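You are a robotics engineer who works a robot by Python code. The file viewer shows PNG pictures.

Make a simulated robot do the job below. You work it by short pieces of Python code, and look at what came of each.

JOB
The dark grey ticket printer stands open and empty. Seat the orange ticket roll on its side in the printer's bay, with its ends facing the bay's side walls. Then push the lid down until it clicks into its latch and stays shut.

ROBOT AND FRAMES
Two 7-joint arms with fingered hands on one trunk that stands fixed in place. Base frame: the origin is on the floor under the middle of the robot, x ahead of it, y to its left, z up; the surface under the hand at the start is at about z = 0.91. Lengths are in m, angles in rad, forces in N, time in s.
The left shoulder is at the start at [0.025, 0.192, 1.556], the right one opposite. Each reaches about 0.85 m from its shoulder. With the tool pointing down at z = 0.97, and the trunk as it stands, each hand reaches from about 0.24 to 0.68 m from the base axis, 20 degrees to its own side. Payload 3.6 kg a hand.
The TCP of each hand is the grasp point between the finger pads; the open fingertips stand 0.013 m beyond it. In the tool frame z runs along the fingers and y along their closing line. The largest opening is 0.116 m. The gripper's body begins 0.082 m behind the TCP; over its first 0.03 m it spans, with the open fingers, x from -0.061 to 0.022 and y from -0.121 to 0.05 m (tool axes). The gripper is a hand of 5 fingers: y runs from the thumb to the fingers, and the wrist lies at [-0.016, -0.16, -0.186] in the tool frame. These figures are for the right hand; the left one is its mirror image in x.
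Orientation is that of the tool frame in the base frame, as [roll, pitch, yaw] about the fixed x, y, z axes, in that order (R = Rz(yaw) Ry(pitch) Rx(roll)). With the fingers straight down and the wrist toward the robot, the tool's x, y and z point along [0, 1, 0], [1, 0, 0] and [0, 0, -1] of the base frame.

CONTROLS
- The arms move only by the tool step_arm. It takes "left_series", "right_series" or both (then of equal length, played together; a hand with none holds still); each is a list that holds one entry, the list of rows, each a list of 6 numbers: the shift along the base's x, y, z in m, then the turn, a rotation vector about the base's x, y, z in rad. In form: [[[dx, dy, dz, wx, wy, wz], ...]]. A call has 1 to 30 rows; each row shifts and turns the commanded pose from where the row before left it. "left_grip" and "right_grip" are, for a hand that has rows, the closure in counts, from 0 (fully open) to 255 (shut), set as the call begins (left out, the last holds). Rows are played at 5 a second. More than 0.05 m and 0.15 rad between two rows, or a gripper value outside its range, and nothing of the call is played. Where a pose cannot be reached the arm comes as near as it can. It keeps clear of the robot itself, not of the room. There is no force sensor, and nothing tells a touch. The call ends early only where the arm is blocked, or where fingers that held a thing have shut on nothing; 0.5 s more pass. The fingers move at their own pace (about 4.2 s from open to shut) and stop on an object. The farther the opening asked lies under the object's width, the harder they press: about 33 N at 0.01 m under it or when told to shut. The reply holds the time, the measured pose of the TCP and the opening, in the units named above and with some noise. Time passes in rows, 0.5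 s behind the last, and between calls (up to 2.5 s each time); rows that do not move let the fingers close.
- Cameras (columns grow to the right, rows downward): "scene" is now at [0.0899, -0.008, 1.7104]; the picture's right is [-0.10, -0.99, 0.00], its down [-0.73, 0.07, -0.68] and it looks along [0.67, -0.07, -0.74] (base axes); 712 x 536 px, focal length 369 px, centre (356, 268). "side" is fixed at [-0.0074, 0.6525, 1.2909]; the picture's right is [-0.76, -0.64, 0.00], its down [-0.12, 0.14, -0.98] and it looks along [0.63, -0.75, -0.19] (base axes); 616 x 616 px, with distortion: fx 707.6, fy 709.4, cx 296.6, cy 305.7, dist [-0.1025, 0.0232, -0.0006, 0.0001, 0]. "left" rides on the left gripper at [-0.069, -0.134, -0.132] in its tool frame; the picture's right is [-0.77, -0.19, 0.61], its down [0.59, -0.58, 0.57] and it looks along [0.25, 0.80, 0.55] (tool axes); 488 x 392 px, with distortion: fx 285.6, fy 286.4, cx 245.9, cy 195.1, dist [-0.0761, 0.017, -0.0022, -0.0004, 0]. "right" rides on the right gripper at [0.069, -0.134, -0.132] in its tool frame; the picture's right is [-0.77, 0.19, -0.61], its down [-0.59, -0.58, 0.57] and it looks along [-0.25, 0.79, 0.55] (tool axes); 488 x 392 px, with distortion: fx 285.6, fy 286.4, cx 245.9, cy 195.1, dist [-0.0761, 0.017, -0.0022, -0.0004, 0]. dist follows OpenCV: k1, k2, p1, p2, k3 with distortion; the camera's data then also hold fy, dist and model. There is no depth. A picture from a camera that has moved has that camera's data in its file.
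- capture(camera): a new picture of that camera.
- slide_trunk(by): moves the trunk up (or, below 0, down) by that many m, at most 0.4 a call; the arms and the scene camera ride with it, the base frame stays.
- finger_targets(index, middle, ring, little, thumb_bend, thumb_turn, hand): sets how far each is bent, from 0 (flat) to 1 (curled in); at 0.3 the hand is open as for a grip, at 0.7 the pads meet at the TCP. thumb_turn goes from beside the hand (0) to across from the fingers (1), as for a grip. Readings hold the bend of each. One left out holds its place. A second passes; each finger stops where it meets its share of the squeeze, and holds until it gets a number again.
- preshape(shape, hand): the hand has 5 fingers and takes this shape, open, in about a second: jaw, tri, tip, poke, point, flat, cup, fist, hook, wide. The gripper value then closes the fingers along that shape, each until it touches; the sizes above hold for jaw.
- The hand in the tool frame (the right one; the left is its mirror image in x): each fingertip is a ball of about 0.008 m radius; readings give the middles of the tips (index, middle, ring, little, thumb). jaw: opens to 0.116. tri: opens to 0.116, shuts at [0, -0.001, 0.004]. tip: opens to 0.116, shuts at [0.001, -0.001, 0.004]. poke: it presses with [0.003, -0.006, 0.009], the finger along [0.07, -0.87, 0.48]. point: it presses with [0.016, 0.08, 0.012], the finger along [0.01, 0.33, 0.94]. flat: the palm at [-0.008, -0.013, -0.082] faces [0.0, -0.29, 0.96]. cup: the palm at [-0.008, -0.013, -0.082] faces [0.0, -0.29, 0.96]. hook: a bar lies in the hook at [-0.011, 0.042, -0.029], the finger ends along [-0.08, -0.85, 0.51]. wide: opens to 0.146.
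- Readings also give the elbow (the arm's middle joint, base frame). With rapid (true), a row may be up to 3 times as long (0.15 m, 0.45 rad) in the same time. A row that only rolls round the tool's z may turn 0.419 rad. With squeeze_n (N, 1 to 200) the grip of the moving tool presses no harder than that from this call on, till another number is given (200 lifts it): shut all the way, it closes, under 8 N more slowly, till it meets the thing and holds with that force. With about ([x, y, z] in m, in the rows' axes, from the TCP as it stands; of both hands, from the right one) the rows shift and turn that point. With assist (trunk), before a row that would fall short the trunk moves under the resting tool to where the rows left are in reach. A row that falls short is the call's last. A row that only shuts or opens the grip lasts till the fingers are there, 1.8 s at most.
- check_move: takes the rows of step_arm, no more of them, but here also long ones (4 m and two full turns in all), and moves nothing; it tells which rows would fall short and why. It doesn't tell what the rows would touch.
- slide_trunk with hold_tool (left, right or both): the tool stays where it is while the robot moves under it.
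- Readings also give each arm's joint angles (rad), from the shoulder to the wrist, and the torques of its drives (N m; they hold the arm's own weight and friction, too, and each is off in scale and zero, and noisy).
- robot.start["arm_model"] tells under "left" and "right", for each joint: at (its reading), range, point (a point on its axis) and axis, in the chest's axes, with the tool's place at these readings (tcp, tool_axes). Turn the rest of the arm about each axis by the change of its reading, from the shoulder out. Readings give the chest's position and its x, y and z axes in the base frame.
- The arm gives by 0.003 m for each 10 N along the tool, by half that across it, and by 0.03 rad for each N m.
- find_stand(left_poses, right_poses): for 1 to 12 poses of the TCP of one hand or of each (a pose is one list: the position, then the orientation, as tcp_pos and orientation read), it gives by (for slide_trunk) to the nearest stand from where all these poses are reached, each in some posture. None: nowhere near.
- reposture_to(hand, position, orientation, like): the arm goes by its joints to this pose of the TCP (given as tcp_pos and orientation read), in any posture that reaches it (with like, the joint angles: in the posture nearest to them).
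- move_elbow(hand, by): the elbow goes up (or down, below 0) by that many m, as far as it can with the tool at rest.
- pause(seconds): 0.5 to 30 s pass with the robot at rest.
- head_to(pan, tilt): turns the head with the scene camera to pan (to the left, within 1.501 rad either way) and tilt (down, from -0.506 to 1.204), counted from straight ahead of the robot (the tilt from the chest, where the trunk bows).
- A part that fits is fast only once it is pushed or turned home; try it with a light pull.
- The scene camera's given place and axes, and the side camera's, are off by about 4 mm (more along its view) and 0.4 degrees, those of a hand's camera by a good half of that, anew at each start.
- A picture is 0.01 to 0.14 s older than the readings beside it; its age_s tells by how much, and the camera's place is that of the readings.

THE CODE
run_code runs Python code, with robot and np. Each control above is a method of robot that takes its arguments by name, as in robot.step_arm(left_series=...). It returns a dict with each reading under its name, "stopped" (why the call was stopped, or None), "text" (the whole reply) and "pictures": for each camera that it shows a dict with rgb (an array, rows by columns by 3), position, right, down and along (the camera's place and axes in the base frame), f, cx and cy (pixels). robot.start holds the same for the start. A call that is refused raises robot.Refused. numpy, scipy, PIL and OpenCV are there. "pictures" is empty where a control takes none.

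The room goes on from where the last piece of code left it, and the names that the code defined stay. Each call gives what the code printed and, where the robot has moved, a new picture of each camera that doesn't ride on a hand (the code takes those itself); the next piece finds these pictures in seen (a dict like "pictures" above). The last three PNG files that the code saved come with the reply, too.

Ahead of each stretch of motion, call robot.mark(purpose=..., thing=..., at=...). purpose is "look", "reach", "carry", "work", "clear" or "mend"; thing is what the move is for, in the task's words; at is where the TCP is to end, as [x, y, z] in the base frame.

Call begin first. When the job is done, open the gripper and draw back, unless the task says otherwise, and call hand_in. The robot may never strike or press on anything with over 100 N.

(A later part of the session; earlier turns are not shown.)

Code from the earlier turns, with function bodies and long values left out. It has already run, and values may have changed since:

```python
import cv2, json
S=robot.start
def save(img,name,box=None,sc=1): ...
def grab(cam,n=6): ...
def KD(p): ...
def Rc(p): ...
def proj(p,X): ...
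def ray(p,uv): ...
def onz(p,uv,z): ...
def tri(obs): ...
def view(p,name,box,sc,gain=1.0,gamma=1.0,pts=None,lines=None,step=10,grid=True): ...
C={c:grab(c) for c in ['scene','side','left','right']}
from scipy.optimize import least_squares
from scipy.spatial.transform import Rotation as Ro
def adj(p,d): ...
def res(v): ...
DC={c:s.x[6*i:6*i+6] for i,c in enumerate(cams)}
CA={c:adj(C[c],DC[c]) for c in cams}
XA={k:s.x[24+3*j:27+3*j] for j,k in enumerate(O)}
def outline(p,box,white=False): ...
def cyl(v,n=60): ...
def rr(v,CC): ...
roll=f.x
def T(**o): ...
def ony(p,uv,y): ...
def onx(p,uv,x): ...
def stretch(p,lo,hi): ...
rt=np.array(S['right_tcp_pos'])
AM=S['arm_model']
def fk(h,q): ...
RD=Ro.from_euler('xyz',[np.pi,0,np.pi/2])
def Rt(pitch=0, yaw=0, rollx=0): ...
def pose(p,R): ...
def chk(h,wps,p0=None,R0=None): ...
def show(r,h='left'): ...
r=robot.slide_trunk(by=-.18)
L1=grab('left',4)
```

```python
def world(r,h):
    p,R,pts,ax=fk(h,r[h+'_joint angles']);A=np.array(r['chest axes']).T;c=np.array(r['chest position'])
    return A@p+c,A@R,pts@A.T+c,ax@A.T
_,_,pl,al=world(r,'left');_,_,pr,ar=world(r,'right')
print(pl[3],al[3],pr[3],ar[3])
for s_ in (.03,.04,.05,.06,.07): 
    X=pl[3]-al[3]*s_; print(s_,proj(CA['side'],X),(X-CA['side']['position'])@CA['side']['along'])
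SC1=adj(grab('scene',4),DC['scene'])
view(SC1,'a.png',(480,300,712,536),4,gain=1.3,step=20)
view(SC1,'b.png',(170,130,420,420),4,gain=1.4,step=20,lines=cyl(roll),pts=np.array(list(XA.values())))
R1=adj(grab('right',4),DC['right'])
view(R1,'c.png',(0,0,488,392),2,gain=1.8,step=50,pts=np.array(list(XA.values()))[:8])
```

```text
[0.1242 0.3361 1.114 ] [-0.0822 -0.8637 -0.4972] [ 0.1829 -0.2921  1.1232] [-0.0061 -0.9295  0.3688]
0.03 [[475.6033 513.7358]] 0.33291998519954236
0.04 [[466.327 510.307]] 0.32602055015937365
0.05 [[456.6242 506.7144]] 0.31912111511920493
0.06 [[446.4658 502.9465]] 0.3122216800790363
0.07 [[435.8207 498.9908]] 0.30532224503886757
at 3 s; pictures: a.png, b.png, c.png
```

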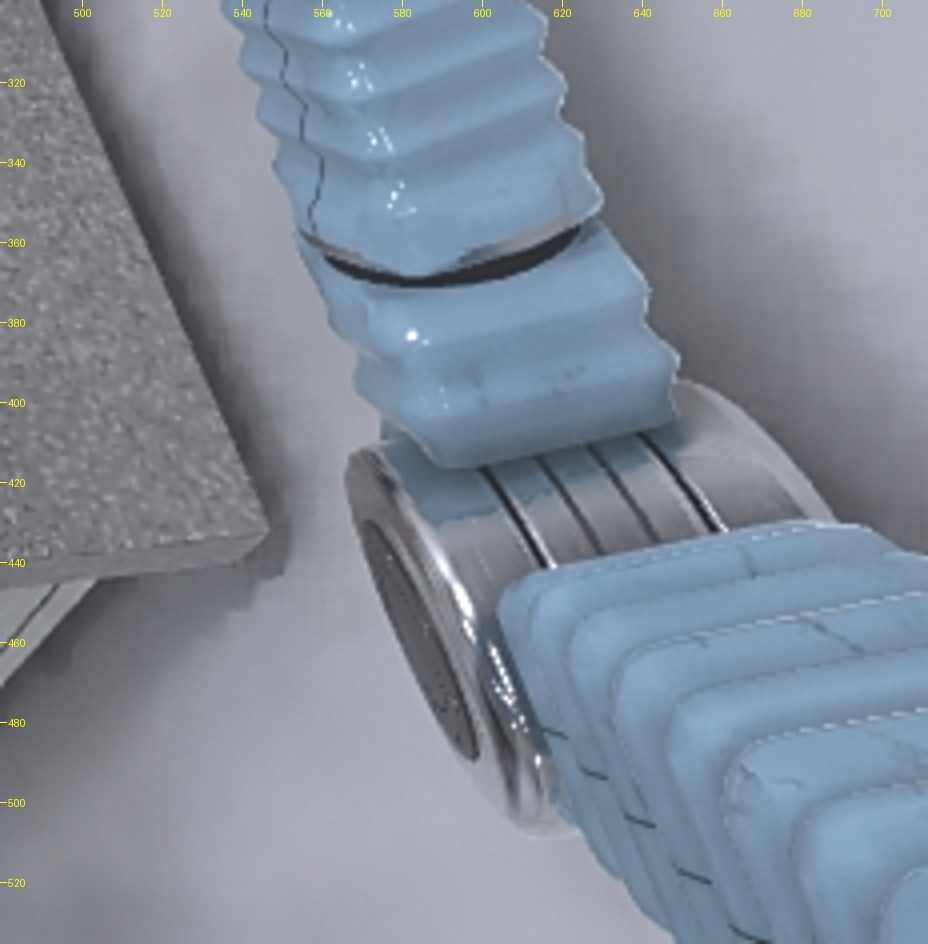

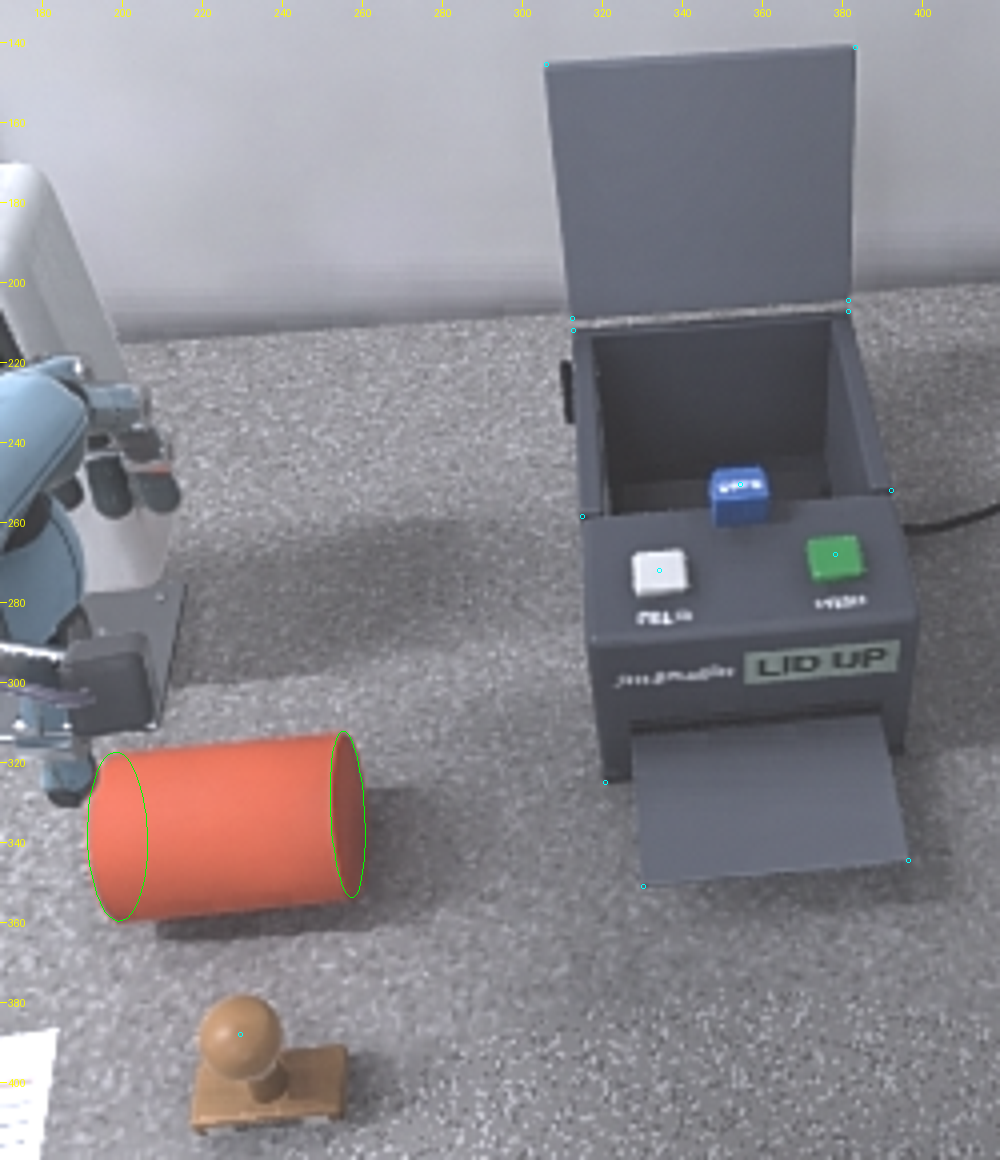

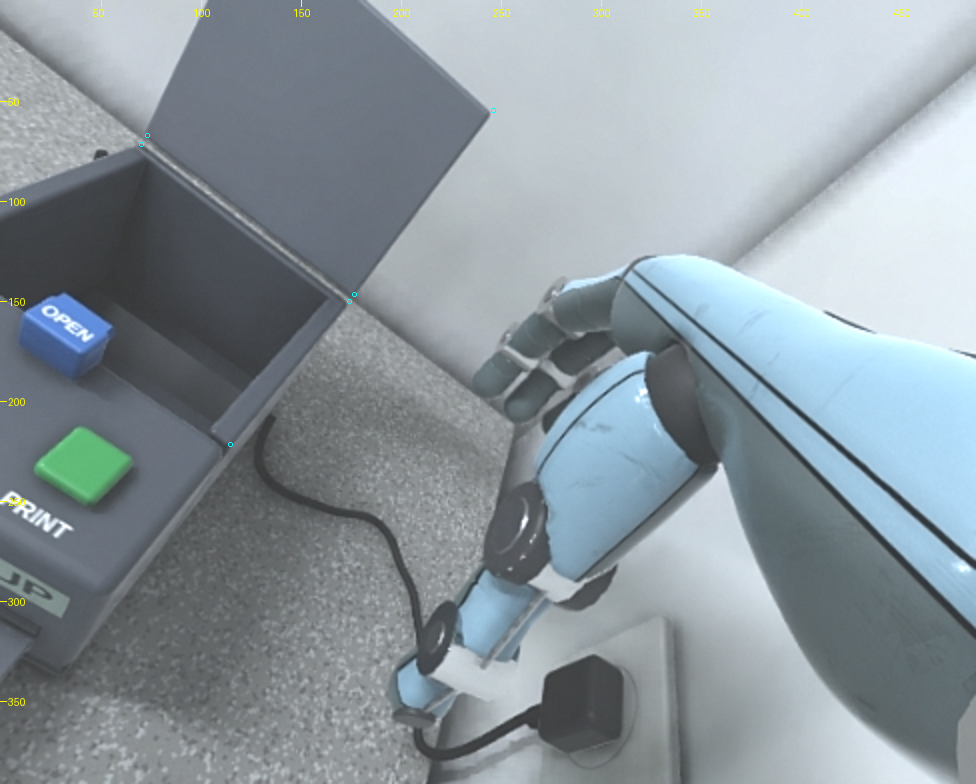

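```python
robot.mark(purpose='mend',thing='right elbow, away from the side wall',at=[float(x) for x in r['right_tcp_pos']])
r=robot.move_elbow(hand='right',by=-.02); show(r,'right'); print(r['text'][:300])
```

```text
stopped: None t 3.8
  right_tcp_pos [0.5611, -0.2086, 1.1149]
  right_orientation [-3.14, -0.002, 1.571]
  right_gripper_width 0.1159
  right_bend [0.3, 0.3, 0.3, 0.3, 0.3, 0.98]
  right_fingertips [[0.0089, 0.0658, 0.0049], [-0.0105, 0.0662, 0.0048], [-0.0276, 0.0657, -0.0001], [-0.0435, 0.0661, -0.0199], [0.0006, -0.0672, 0.0044]]
  right_joint angles [0.442, 0.126, 0.164, 1.984, 0.106, -1.573, 0.007]
  right_joint torques [9.67, 1.93, 1.74, 3.68, -0.17, 1.6, 0.32]
  left_elbow [0.123, 0.332, 1.1169]
  right_elbow [0.1867, -0.2244, 1.1084]
  right_tcp_pos [0.5611, -0.2086, 1.1149]
  chest position [0.0042, -0.0012, 1.3764]
  chest axes [[0.9999, -0.0004, -0.0126], [0.0004, 1.0, 0.0002], [0.0126, -0.0002, 0.9999]]
time_s: 3.8
left_tcp_pos: [0.4651, 0.1908, 1.1172]
left_orientation: [3.141, -0.001, 1.572]
left_gripper_width: 0.1159
left_shape: jaw
left_bend: [0.3, 0.3, 0.3, 0.3, 0.3, 0.98]
left_fingertips: [[-0.0088, 0.0657, 0.0054], [0.01, 0.0659, 0.0054], [0.0284, 0.0669, -0.0005], [0.0438, 0.066, -0.0202],
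at 4 s; pictures: scene, side
```

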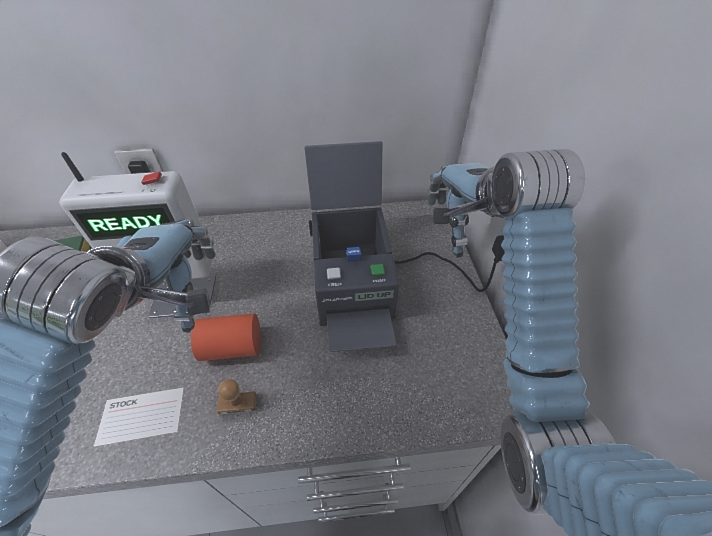

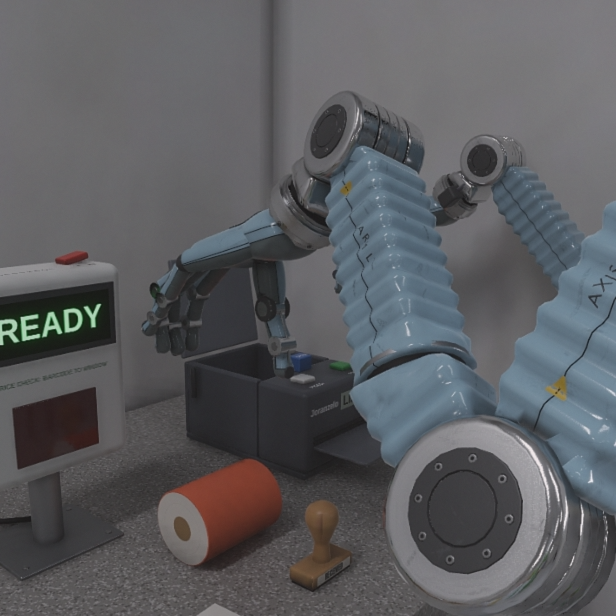

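```python
from scipy.interpolate import PchipInterpolator
CMD={'p':np.array([.4648,.1915,1.1168]),'R':RD}
def path_rows(wps,v=.15,w=.5,nmin=2,ease=True):
    P=np.array([CMD['p']]+[np.array(a,float) for a,_ in wps]); R0=CMD['R']
    W=np.array([np.zeros(3)]+[(Q*R0.inv()).as_rotvec() for _,Q in wps])
    d=np.maximum(np.linalg.norm(np.diff(P,axis=0),axis=1)/v,np.linalg.norm(np.diff(W,axis=0),axis=1)/w)+1e-6
    s=np.r_[0,np.cumsum(d)]; f=PchipInterpolator(s,np.hstack([P,W]))
    n=max(nmin,int(np.ceil(s[-1]*5*(1.35 if ease else 1)))); u=np.linspace(0,1,n+1)
    if ease: u=.3*u+.7*(3*u**2-2*u**3)
    Y=f(u*s[-1]); rows=[]
    for a,b in zip(Y[:-1],Y[1:]):
        rows.append([float(x) for x in list(b[:3]-a[:3])+list((Ro.from_rotvec(b[3:])*Ro.from_rotvec(a[3:]).inv()).as_rotvec())])
    return rows
def go(wps,v=.15,w=.5,grip=None,nmin=2,ease=True,**kw):
    rows=path_rows(wps,v,w,nmin,ease)
    if grip is not None: kw['left_grip']=grip
    r=robot.step_arm(left_series=[rows],**kw)
    CMD['p']=np.array(wps[-1][0],float);CMD['R']=wps[-1][1]
    show(r); print('  rows',len(rows),'err',np.array(r['left_tcp_pos'])-CMD['p'])
    return r
robot.mark(purpose='reach',thing='orange ticket roll',at=[.4825,.164,.964])
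Rg=Rt(0,.5)
r=go([([.4815,.166,1.03],Rg),([.4825,.164,.964],Rg)],v=.13,grip=36)
def pics(lines=None,sb=(100,300,420,616),cb=(100,220,330,430)):
    global Lx,Sx,Cx
    Lx=adj(grab('left',4),DC['left']);Sx=adj(grab('side',4),DC['side']);Cx=adj(grab('scene',4),DC['scene'])
    view(Lx,'a.png',(0,0,488,392),2,gain=1.5,step=50,lines=lines)
    view(Sx,'b.png',sb,1100/max(sb[2]-sb[0],sb[3]-sb[1]),gain=2,step=20,lines=lines)
    view(Cx,'c.png',cb,1000/max(cb[2]-cb[0],cb[3]-cb[1]),gain=1.4,step=20,lines=lines)
pics(cyl(roll))
```

```text
stopped: None t 6.0
  left_tcp_pos [0.4813, 0.1632, 0.9624]
  left_orientation [-3.138, -0.003, 1.579]
  left_gripper_width 0.0997
  left_bend [0.36, 0.36, 0.36, 0.36, 0.34, 0.98]
  left_fingertips [[-0.0094, 0.0564, 0.0051], [0.0108, 0.0566, 0.0054], [0.0272, 0.058, -0.0003], [0.0443, 0.0607, -0.0157], [-0.0001, -0.0588, 0.004]]
  left_joint angles [0.059, 0.387, -0.332, 2.004, 0.002, -1.154, 0.52]
  left_joint torques [9.06, 2.27, 3.35, 7.5, -0.74, 1.25, 0.04]
  left_elbow [0.0667, 0.3016, 1.0866]
  right_elbow [0.1861, -0.2244, 1.1085]
  right_tcp_pos [0.561, -0.2085, 1.1148]
  chest position [0.0041, -0.001, 1.3764]
  chest axes [[0.9999, 0.0, -0.0125], [0.0, 1.0, 0.0], [0.0125, 0.0, 0.9999]]
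  rows 9 err [-0.0012 -0.0008 -0.0016]
at 6 s; pictures: scene, side, a.png, b.png, c.png
```

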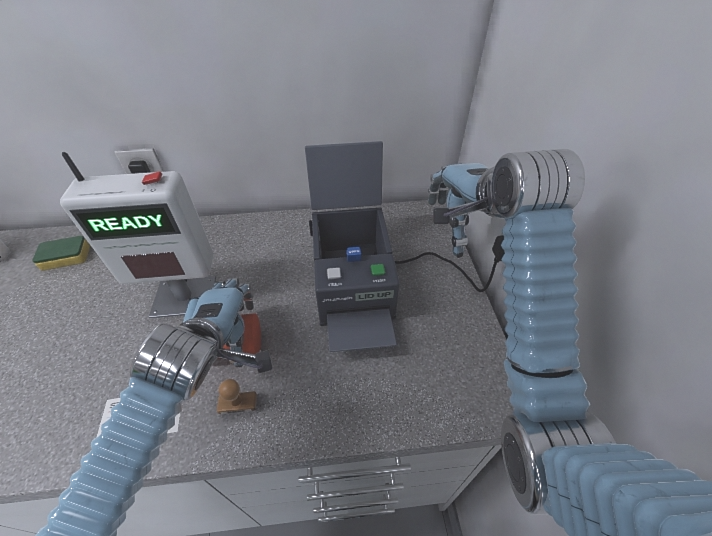

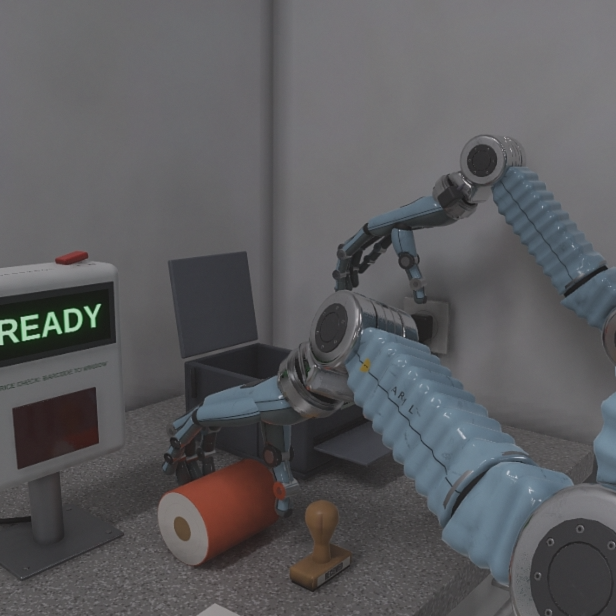

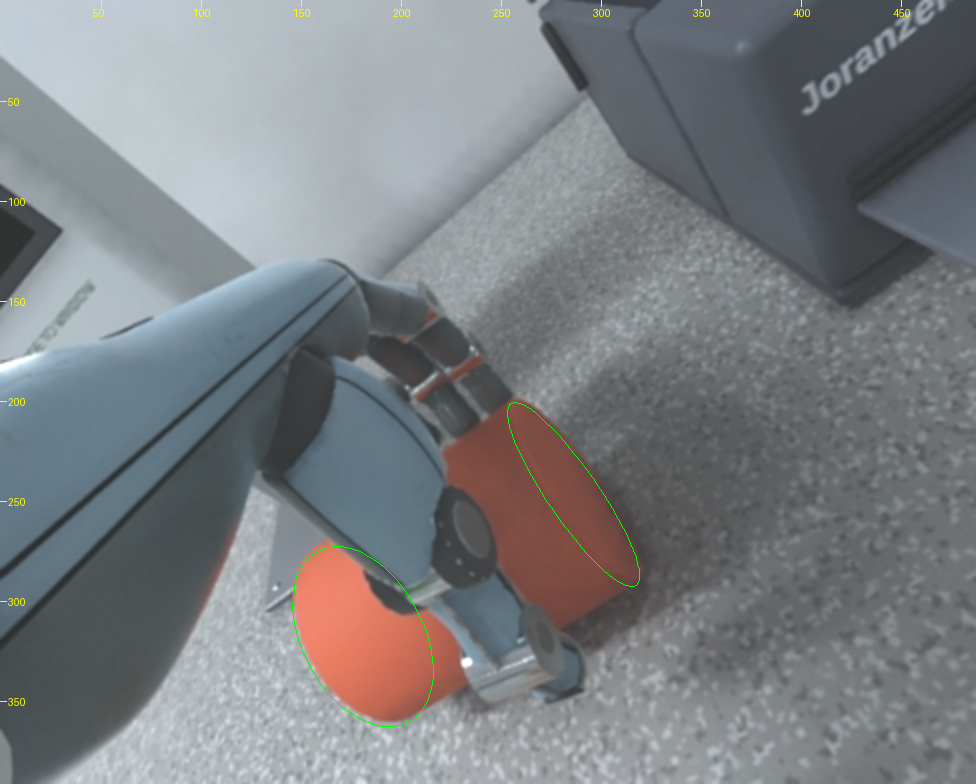

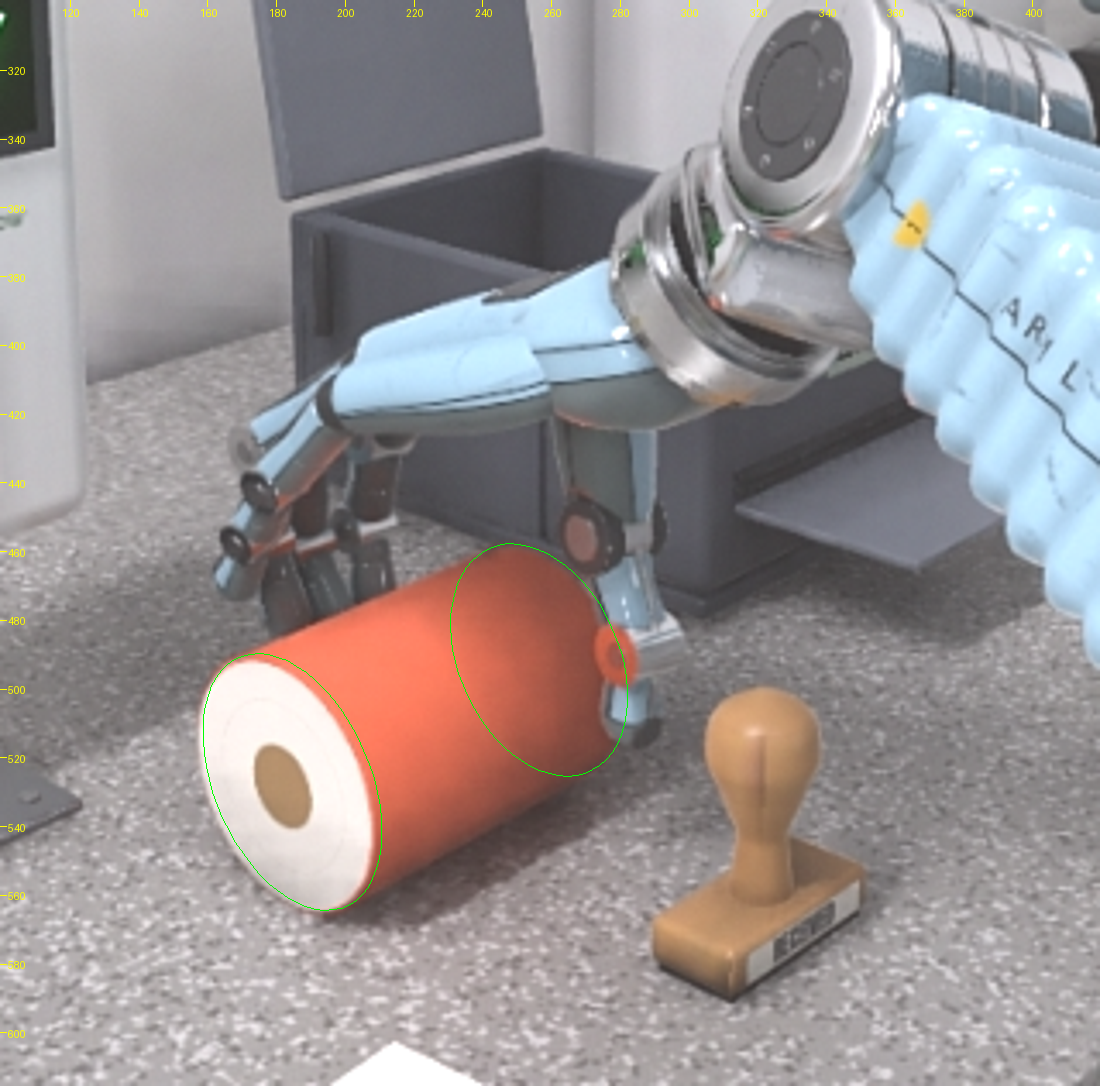

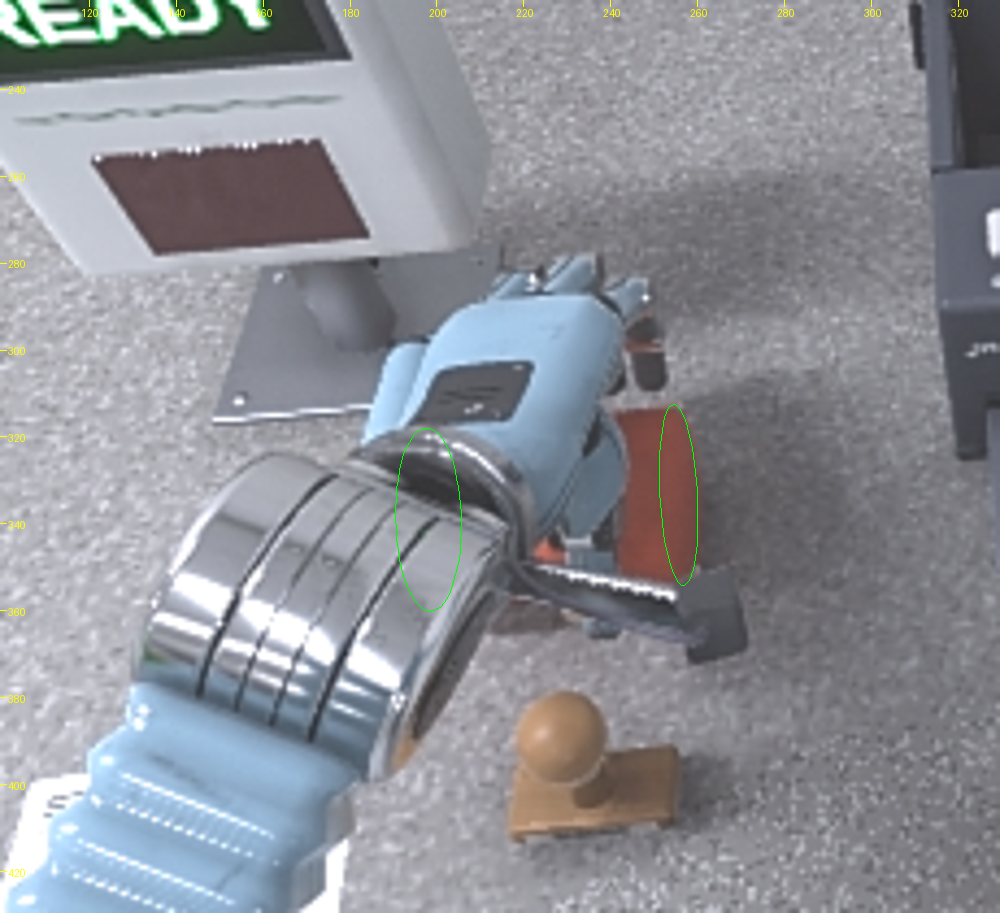

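```python
robot.mark(purpose='reach',thing='orange ticket roll',at=[.4825,.164,.964])
r=robot.step_arm(left_series=[[[0,0,0,0,0,0]]],left_grip=125,squeeze_n=25); show(r)
pics(cyl(roll),sb=(140,380,330,580),cb=(170,260,290,380))
```

```text
stopped: None t 7.2
  left_tcp_pos [0.4816, 0.1635, 0.9636]
  left_orientation [-3.14, -0.003, 1.579]
  left_gripper_width 0.0715
  left_bend [0.47, 0.47, 0.49, 0.51, 0.43, 0.99]
  left_fingertips [[-0.0083, 0.0411, 0.0049], [0.0099, 0.0408, 0.0057], [0.027, 0.0403, -0.0014], [0.045, 0.038, -0.016], [0.0003, -0.0466, 0.0042]]
  left_joint angles [0.058, 0.387, -0.332, 2.007, 0.002, -1.154, 0.52]
  left_joint torques [7.51, 2.6, 2.95, 6.48, -0.57, 0.81, 0.04]
  left_elbow [0.0667, 0.3016, 1.0866]
  right_elbow [0.1861, -0.2244, 1.1085]
  right_tcp_pos [0.561, -0.2085, 1.1147]
  chest position [0.0041, -0.001, 1.3764]
  chest axes [[0.9999, 0.0, -0.0125], [0.0, 1.0, 0.0], [0.0125, 0.0, 0.9999]]
at 7 s; pictures: scene, side, a.png, b.png, c.png
```

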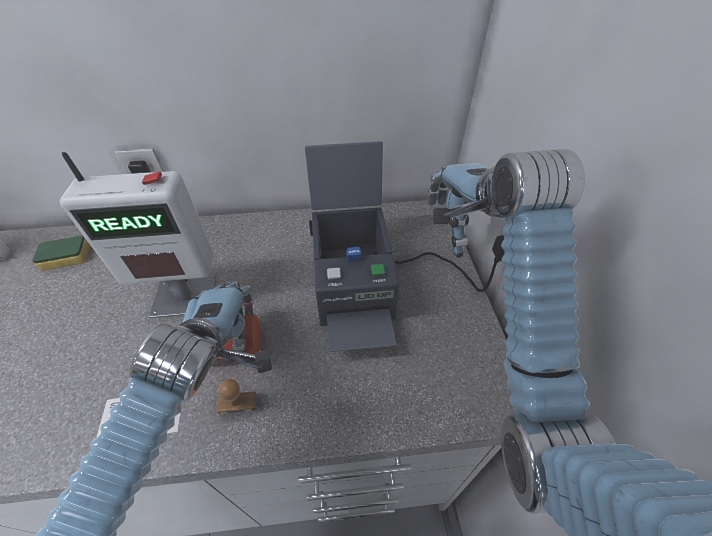

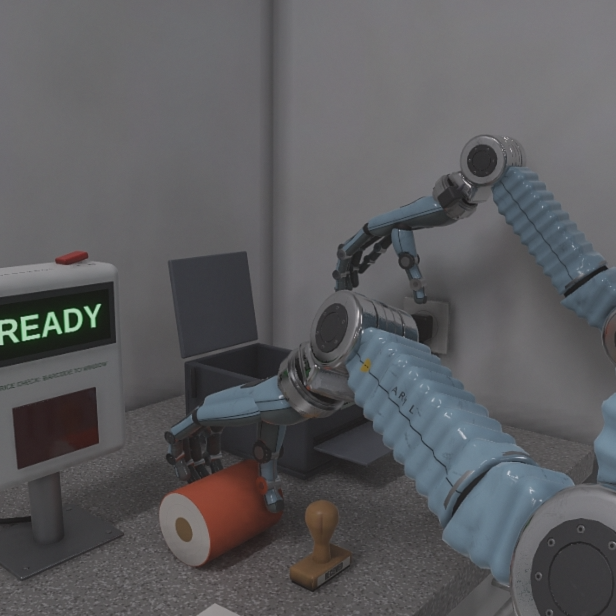

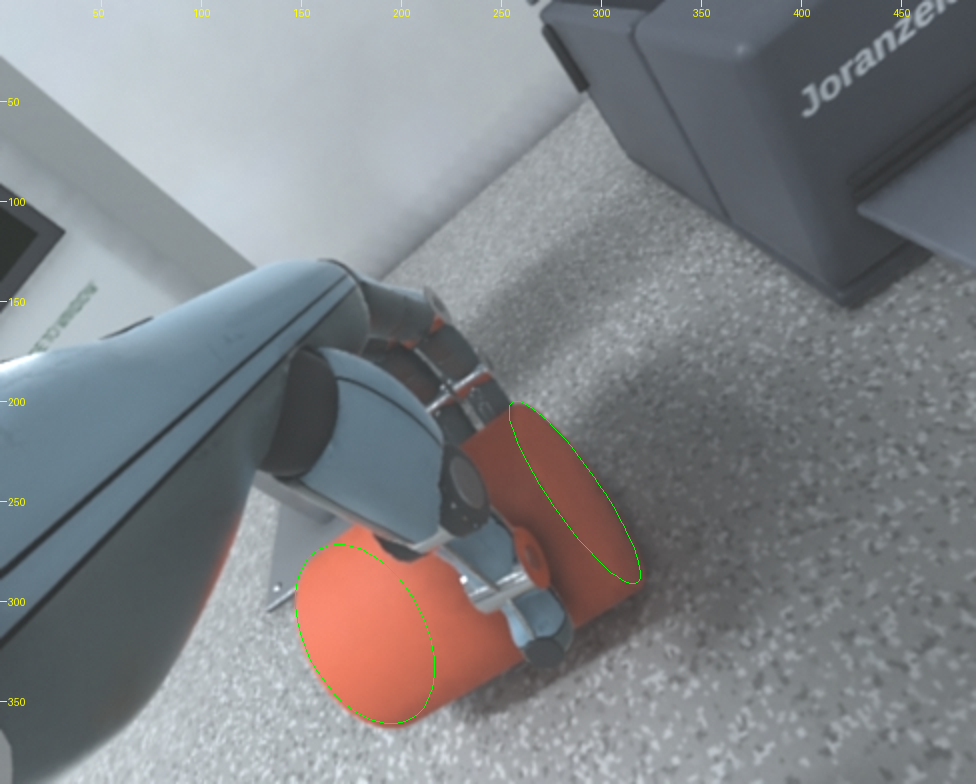

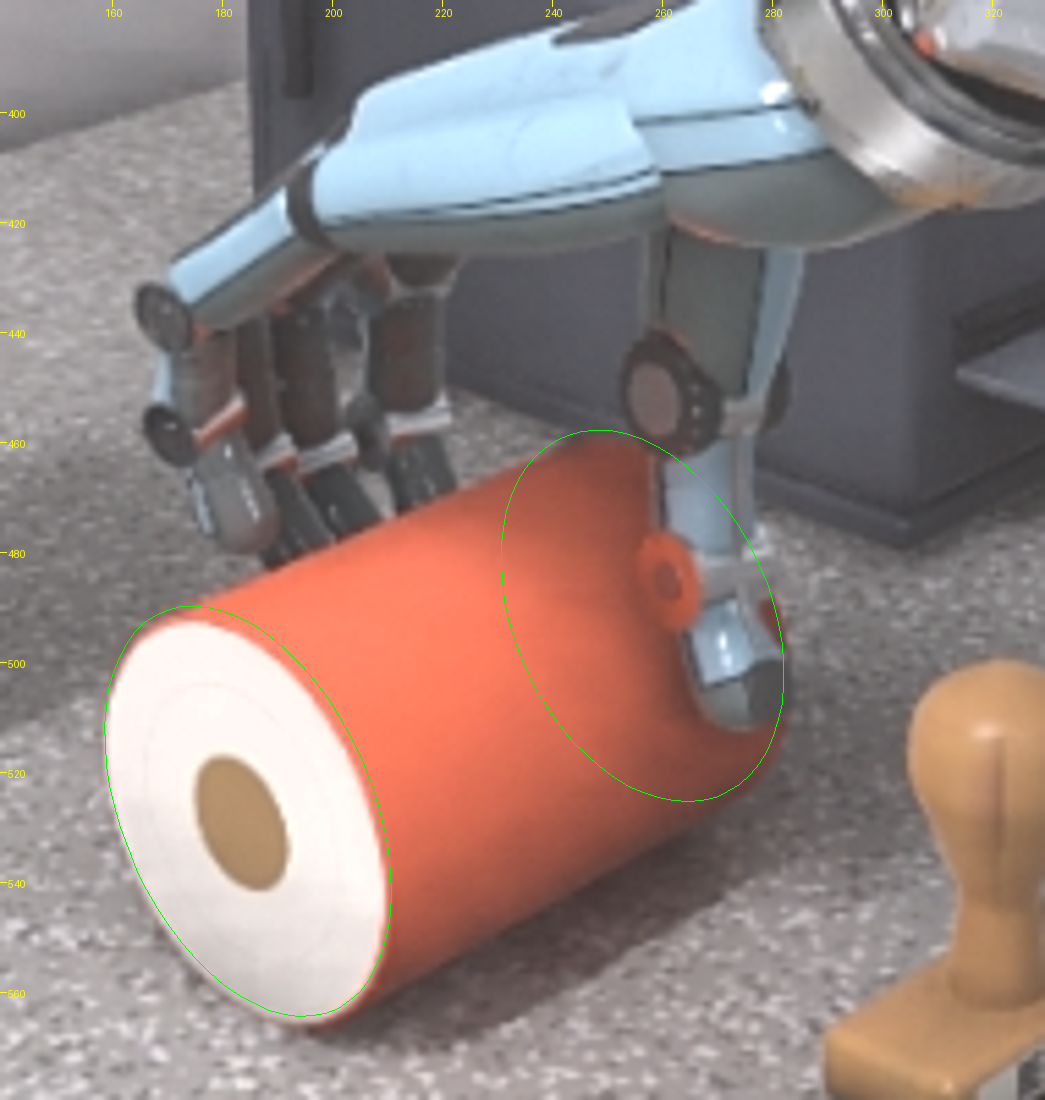

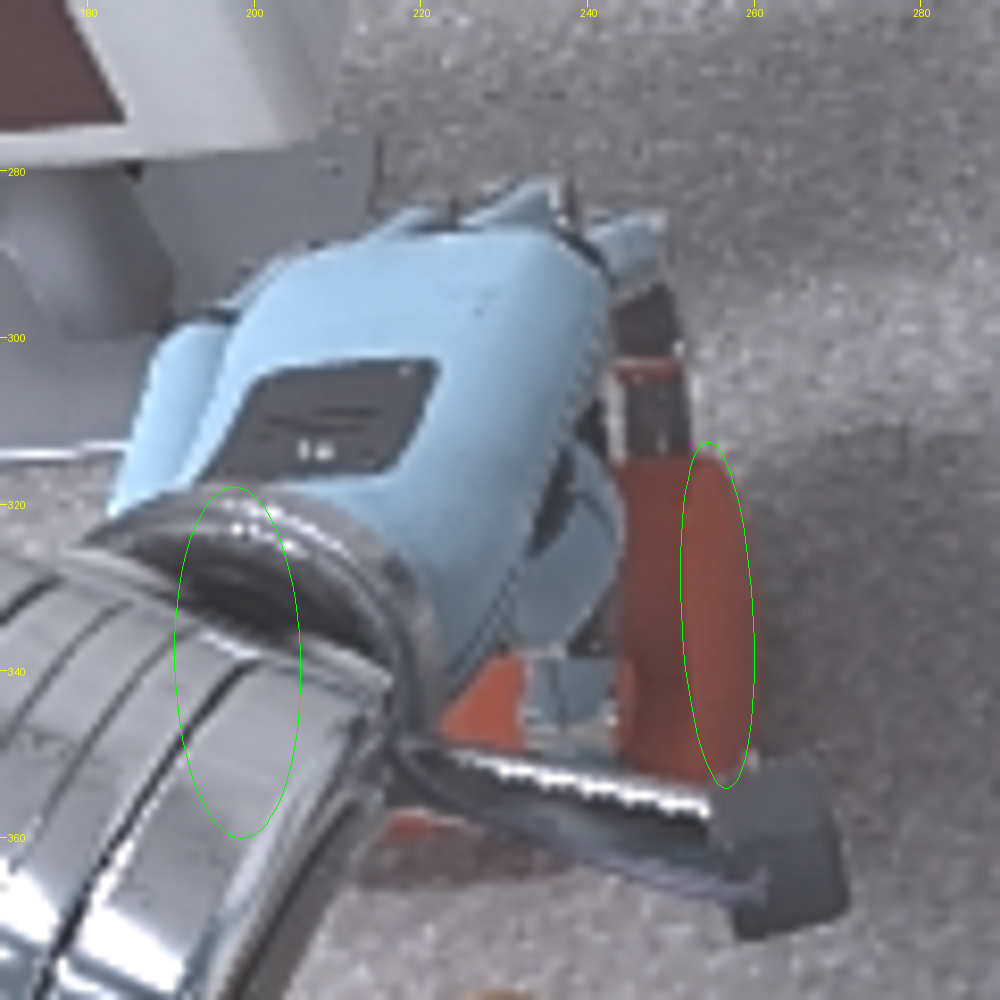

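```python
robot.mark(purpose='carry',thing='orange ticket roll',at=[.655,-.079,.98])
Lg=Lx
r=go([([.4825,.162,1.02],Rg)],v=.08)
def Tm(r): return np.array(r['left_tcp_pos']),Ro.from_euler('xyz',r['left_orientation']).as_matrix()
rv=roll.copy(); rv[:3]=np.array(r['left_tcp_pos'])+[-.003,.0302,-.0157]
pics(cyl(rv),sb=(140,325,330,525),cb=(160,240,290,370))
```

```text
stopped: stopped in row 4 (left hand): the held thing left the tool; the commanded pose is now the measured one t 8.3
  left_tcp_pos [0.482, 0.1631, 1.0094]
  left_orientation [-3.14, -0.001, 1.579]
  left_gripper_width 0.06
  left_bend [0.5, 0.5, 0.49, 0.5, 0.49, 1.0]
  left_fingertips [[-0.0096, 0.0366, 0.0049], [0.0107, 0.0369, 0.0054], [0.0268, 0.0379, -0.0012], [0.0445, 0.0406, -0.0178], [-0.0004, -0.0396, 0.0057]]
  left_joint angles [0.112, 0.401, -0.298, 2.11, 0.052, -1.304, 0.503]
  left_joint torques [9.5, 3.46, 3.54, 6.33, -0.54, 1.12, -0.06]
  left_elbow [0.0871, 0.3072, 1.0916]
  right_elbow [0.1861, -0.2244, 1.1085]
  right_tcp_pos [0.5611, -0.2085, 1.1147]
  chest position [0.0042, -0.001, 1.3764]
  chest axes [[0.9999, 0.0, -0.0126], [0.0, 1.0, 0.0], [0.0126, 0.0, 0.9999]]
  rows 5 err [-0.0005  0.0011 -0.0106]
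at 8 s; pictures: scene, side, a.png, b.png, c.png
```

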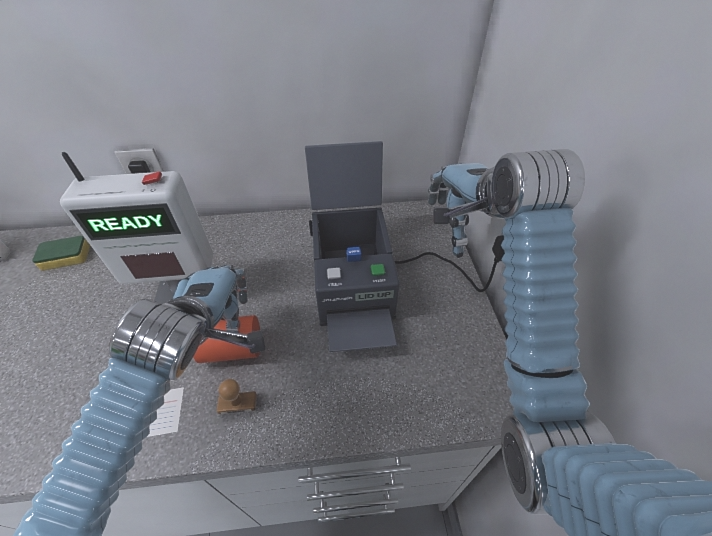

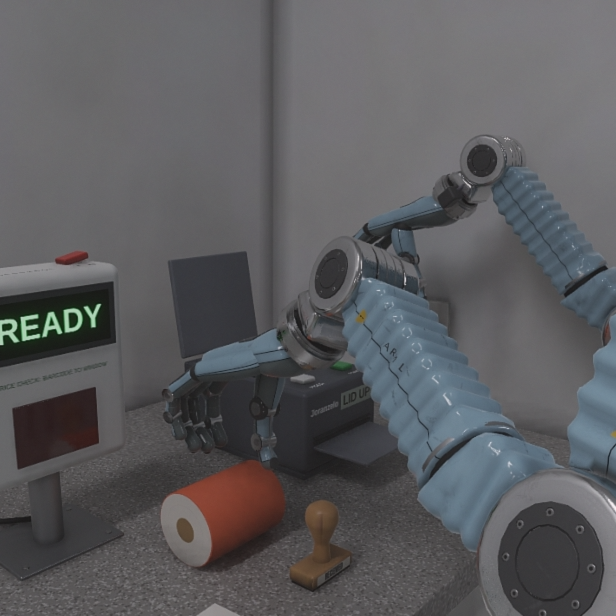

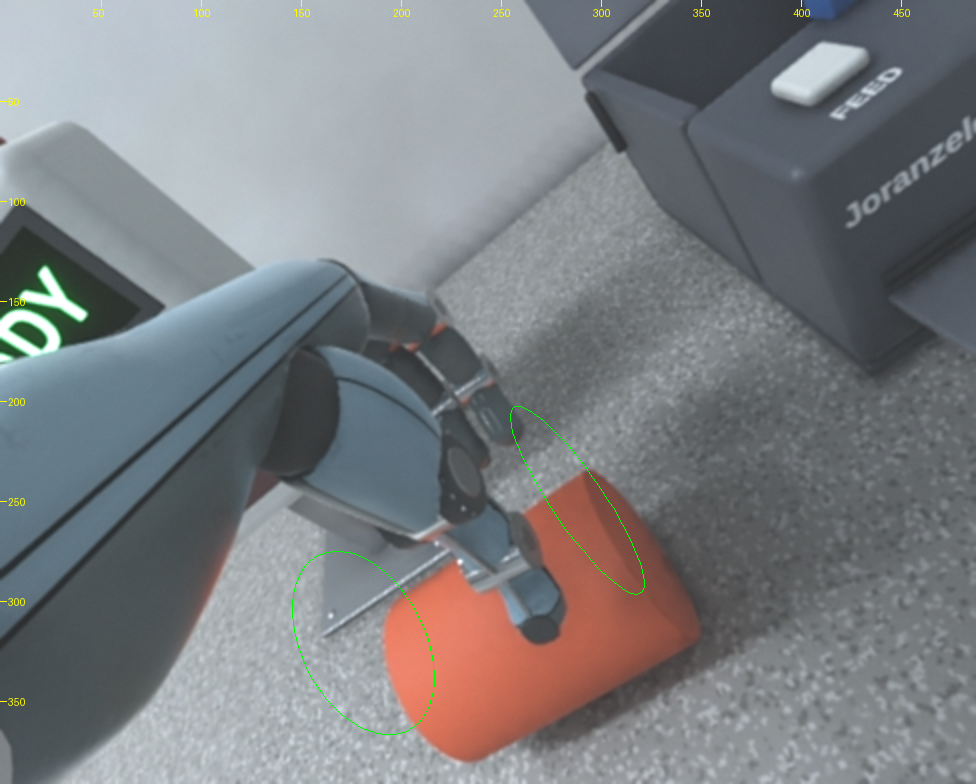

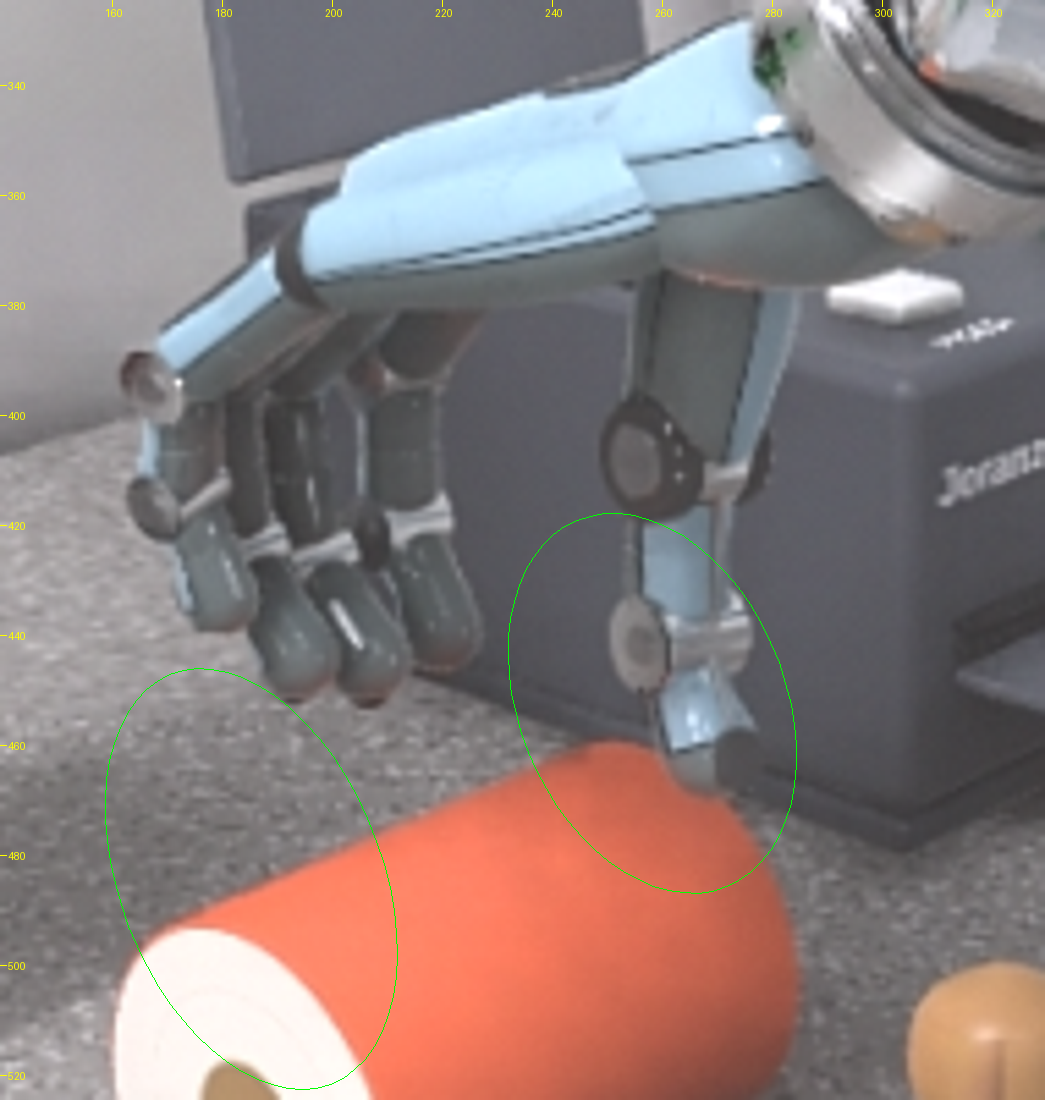

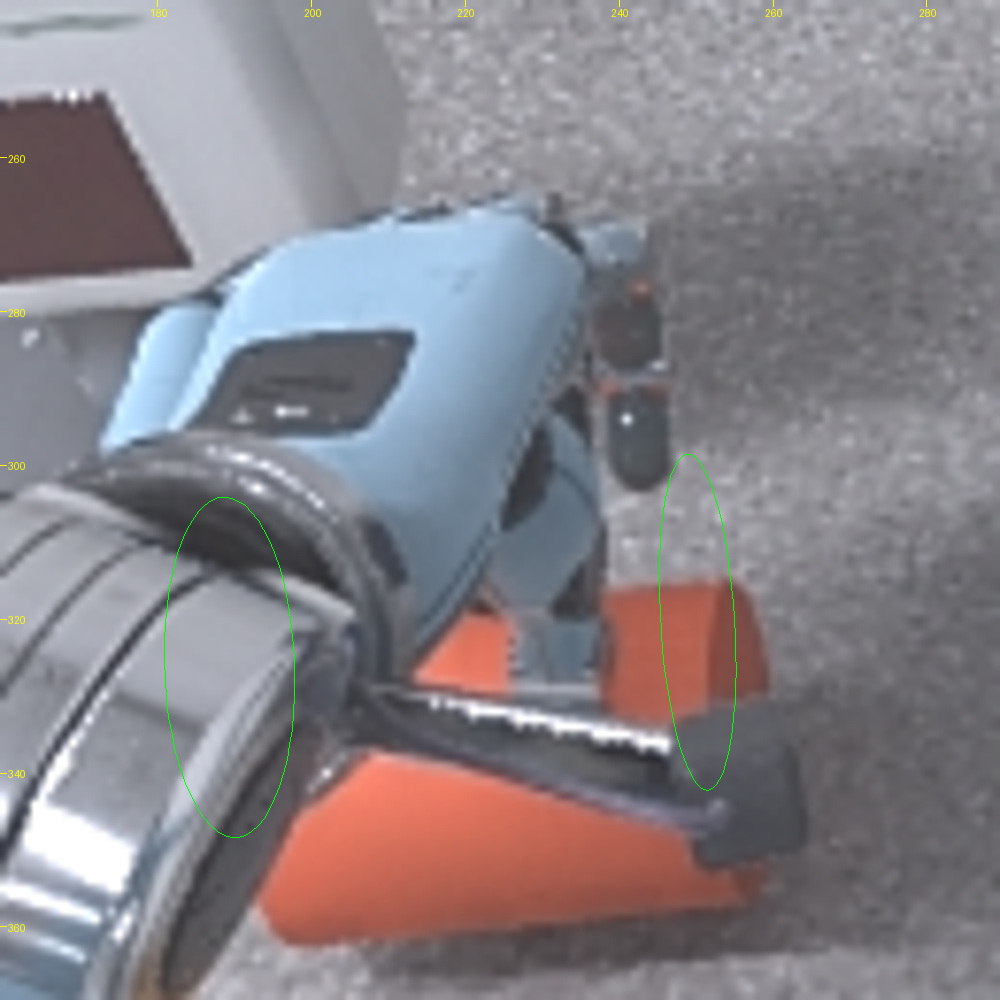

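```python
CMD['p']=np.array(r['left_tcp_pos']);CMD['R']=Ro.from_euler('xyz',r['left_orientation'])
tg=np.array([0.4816, 0.1635, 0.9636])
for n,uv,y in [('lit pip',(169.1,437),.054),('lit dip',(170,458.6),.053),('lit tip',(183.5,473.5),.045),('th pip',(258.6,451.3),.014),('th dip',(261,485),.010),('th tip',(274,504.5),0),('i pip',(215,431.9),-.013),('i dip',(214.4,456.8),-.010),('m dip',(197.3,461.3),.010),('m pip',(193.5,431.3),.009),('r dip',(186.8,462.2),.028)]:
    print(n,ony(CA['side'],uv,tg[1]+y)-tg)
tn=np.array(r['left_tcp_pos'])
cv=lambda X,Y:(140+X/5.5-.5,325+Y/5.5-.5)
print('now')
for n,uv,y in [('lit pip',cv(148,385),.054),('lit tip',cv(222,598),.0445),('th pip',cv(632,458),.014),('th pip c',cv(685,450),0),('th dip',cv(635,642),.010),('th tip',cv(710,755),0),('th base',cv(718,290),0),('i pip',cv(405,380),-.013),('i dip',cv(412,522),-.010),('i tip',cv(445,635),-.0096),('m tip',cv(372,670),.0107),('m dip',cv(316,548),.010),('m pip',cv(298,385),.009),('r dip',cv(248,545),.028),('r tip',cv(298,665),.027)]:
    print(n,ony(CA['side'],uv,tn[1]+y)-tn)
for n,uv,y in [('m pip top',(233,281.5),.009),('i pip top',(246,285),-.013),('r pip top',(219,284.3),.03)]:
    d=ray(Cx,uv);print(n,[onz(Cx,uv,tg[2]+z)-tg for z in (.05,.055,.06)])
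# refit the roll from unoccluded outline points
def fit_roll(obs,v0,free=(0,1,3)):
    def f(u):
        v=v0.copy();v[list(free)]=u;out=[]
        for p,o in obs:
            h=cv2.convexHull(proj(p,np.vstack(cyl(v))).astype(np.float32))
            out+=[cv2.pointPolygonTest(h,tuple(q),True)-.5 for q in o[::2]]
        return np.array(out)
    s=least_squares(f,v0[list(free)],loss='cauchy',jac='3-point',x_scale=.01)
    v=v0.copy();v[list(free)]=s.x;return v,np.median(np.abs(s.fun))
v0=roll.copy();v0[0]-=.004
roll2,e=fit_roll([(Lx,outline(Lx,(185,228,360,392))),(Sx,outline(Sx,(157,450,288,572),True)),(Cx,outline(Cx,(188,310,265,368)))],v0,(0,1,2,3,4,5))
print(roll2,e)
view(Lx,'a.png',(150,190,400,392),4,gain=1.5,step=50,lines=cyl(roll2))
```

```text
lit pip [0.0504 0.054  0.0562]
lit dip [0.0516 0.053  0.0318]
lit tip [0.0404 0.045  0.0159]
th pip [-0.0377  0.014   0.0526]
th dip [-0.0368  0.01    0.0149]
th tip [-0.0453 -0.     -0.0075]
i pip [ 0.0537 -0.013   0.0416]
i dip [ 0.0523 -0.01    0.0136]
m dip [0.0582 0.01   0.0131]
m pip [0.0641 0.009  0.0459]
r dip [0.0546 0.028  0.0189]
now
lit pip [0.0523 0.054  0.0553]
lit tip [0.0446 0.0445 0.013 ]
th pip [-0.0326  0.014   0.0505]
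th pip c [-0.0324  0.      0.0483]
th dip [-0.0291  0.01    0.0136]
th tip [-0.0382  0.     -0.009 ]
th base [-0.0406  0.      0.0799]
i pip [ 0.0553 -0.013   0.0393]
i dip [ 0.051  -0.01    0.0116]
i tip [ 0.0417 -0.0096 -0.0097]
m tip [ 0.0409  0.0107 -0.0106]
m dip [0.057  0.01   0.0102]
m pip [0.0621 0.009  0.0422]
r dip [0.0562 0.028  0.016 ]
r tip [ 0.0438  0.027  -0.0054]
m pip top [array([0.0736, 0.0125, 0.05  ]), array([0.0692, 0.0107, 0.055 ]), array([0.0647, 0.0089, 0.06  ])]
i pip top [array([ 0.0626, -0.0121,  0.05  ]), array([ 0.0583, -0.0136,  0.055 ]), array([ 0.0539, -0.0152,  0.06  ])]
r pip top [array([0.0695, 0.0371, 0.05  ]), array([0.0651, 0.0351, 0.055 ]), array([0.0607, 0.0331, 0.06  ])]
[0.4781 0.1939 0.9472 0.0084 0.0379 0.1024] 0.495848979686304
at 8 s; pictures: a.png
```

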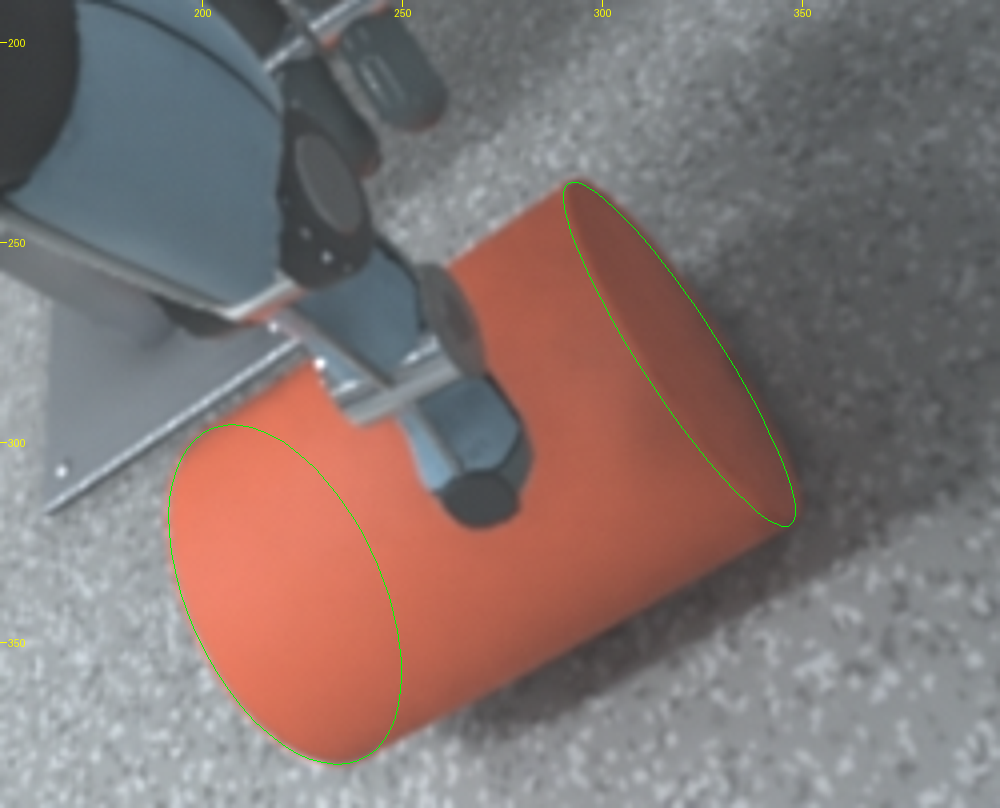

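```python
robot.mark(purpose='mend',thing='orange ticket roll',at=[.4775,.172,.937])
r=go([([.4782,.171,.985],Rg),([.4775,.172,.937],Rg)],v=.05,grip=28,nmin=11)
pics(cyl(roll2),sb=(140,390,340,590),cb=(170,270,290,400))
```

```text
stopped: None t 10.9
  left_tcp_pos [0.4763, 0.1725, 0.936]
  left_orientation [-3.138, -0.001, 1.579]
  left_gripper_width 0.102
  left_bend [0.34, 0.35, 0.34, 0.34, 0.35, 0.98]
  left_fingertips [[-0.0093, 0.0595, 0.0048], [0.0106, 0.0594, 0.0051], [0.0266, 0.0606, 0.0005], [0.0436, 0.0619, -0.0172], [-0.0005, -0.06, 0.0028]]
  left_joint angles [0.019, 0.386, -0.326, 1.946, -0.005, -1.058, 0.511]
  left_joint torques [8.02, 1.86, 3.17, 7.39, -0.72, 1.22, 0.03]
  left_elbow [0.0558, 0.3029, 1.0828]
  right_elbow [0.1861, -0.2244, 1.1085]
  right_tcp_pos [0.561, -0.2085, 1.1147]
  chest position [0.0041, -0.001, 1.3764]
  chest axes [[0.9999, 0.0, -0.0125], [0.0, 1.0, 0.0], [0.0125, 0.0, 0.9999]]
  rows 11 err [-0.0012  0.0005 -0.001 ]
at 11 s; pictures: scene, side, a.png, b.png, c.png
```

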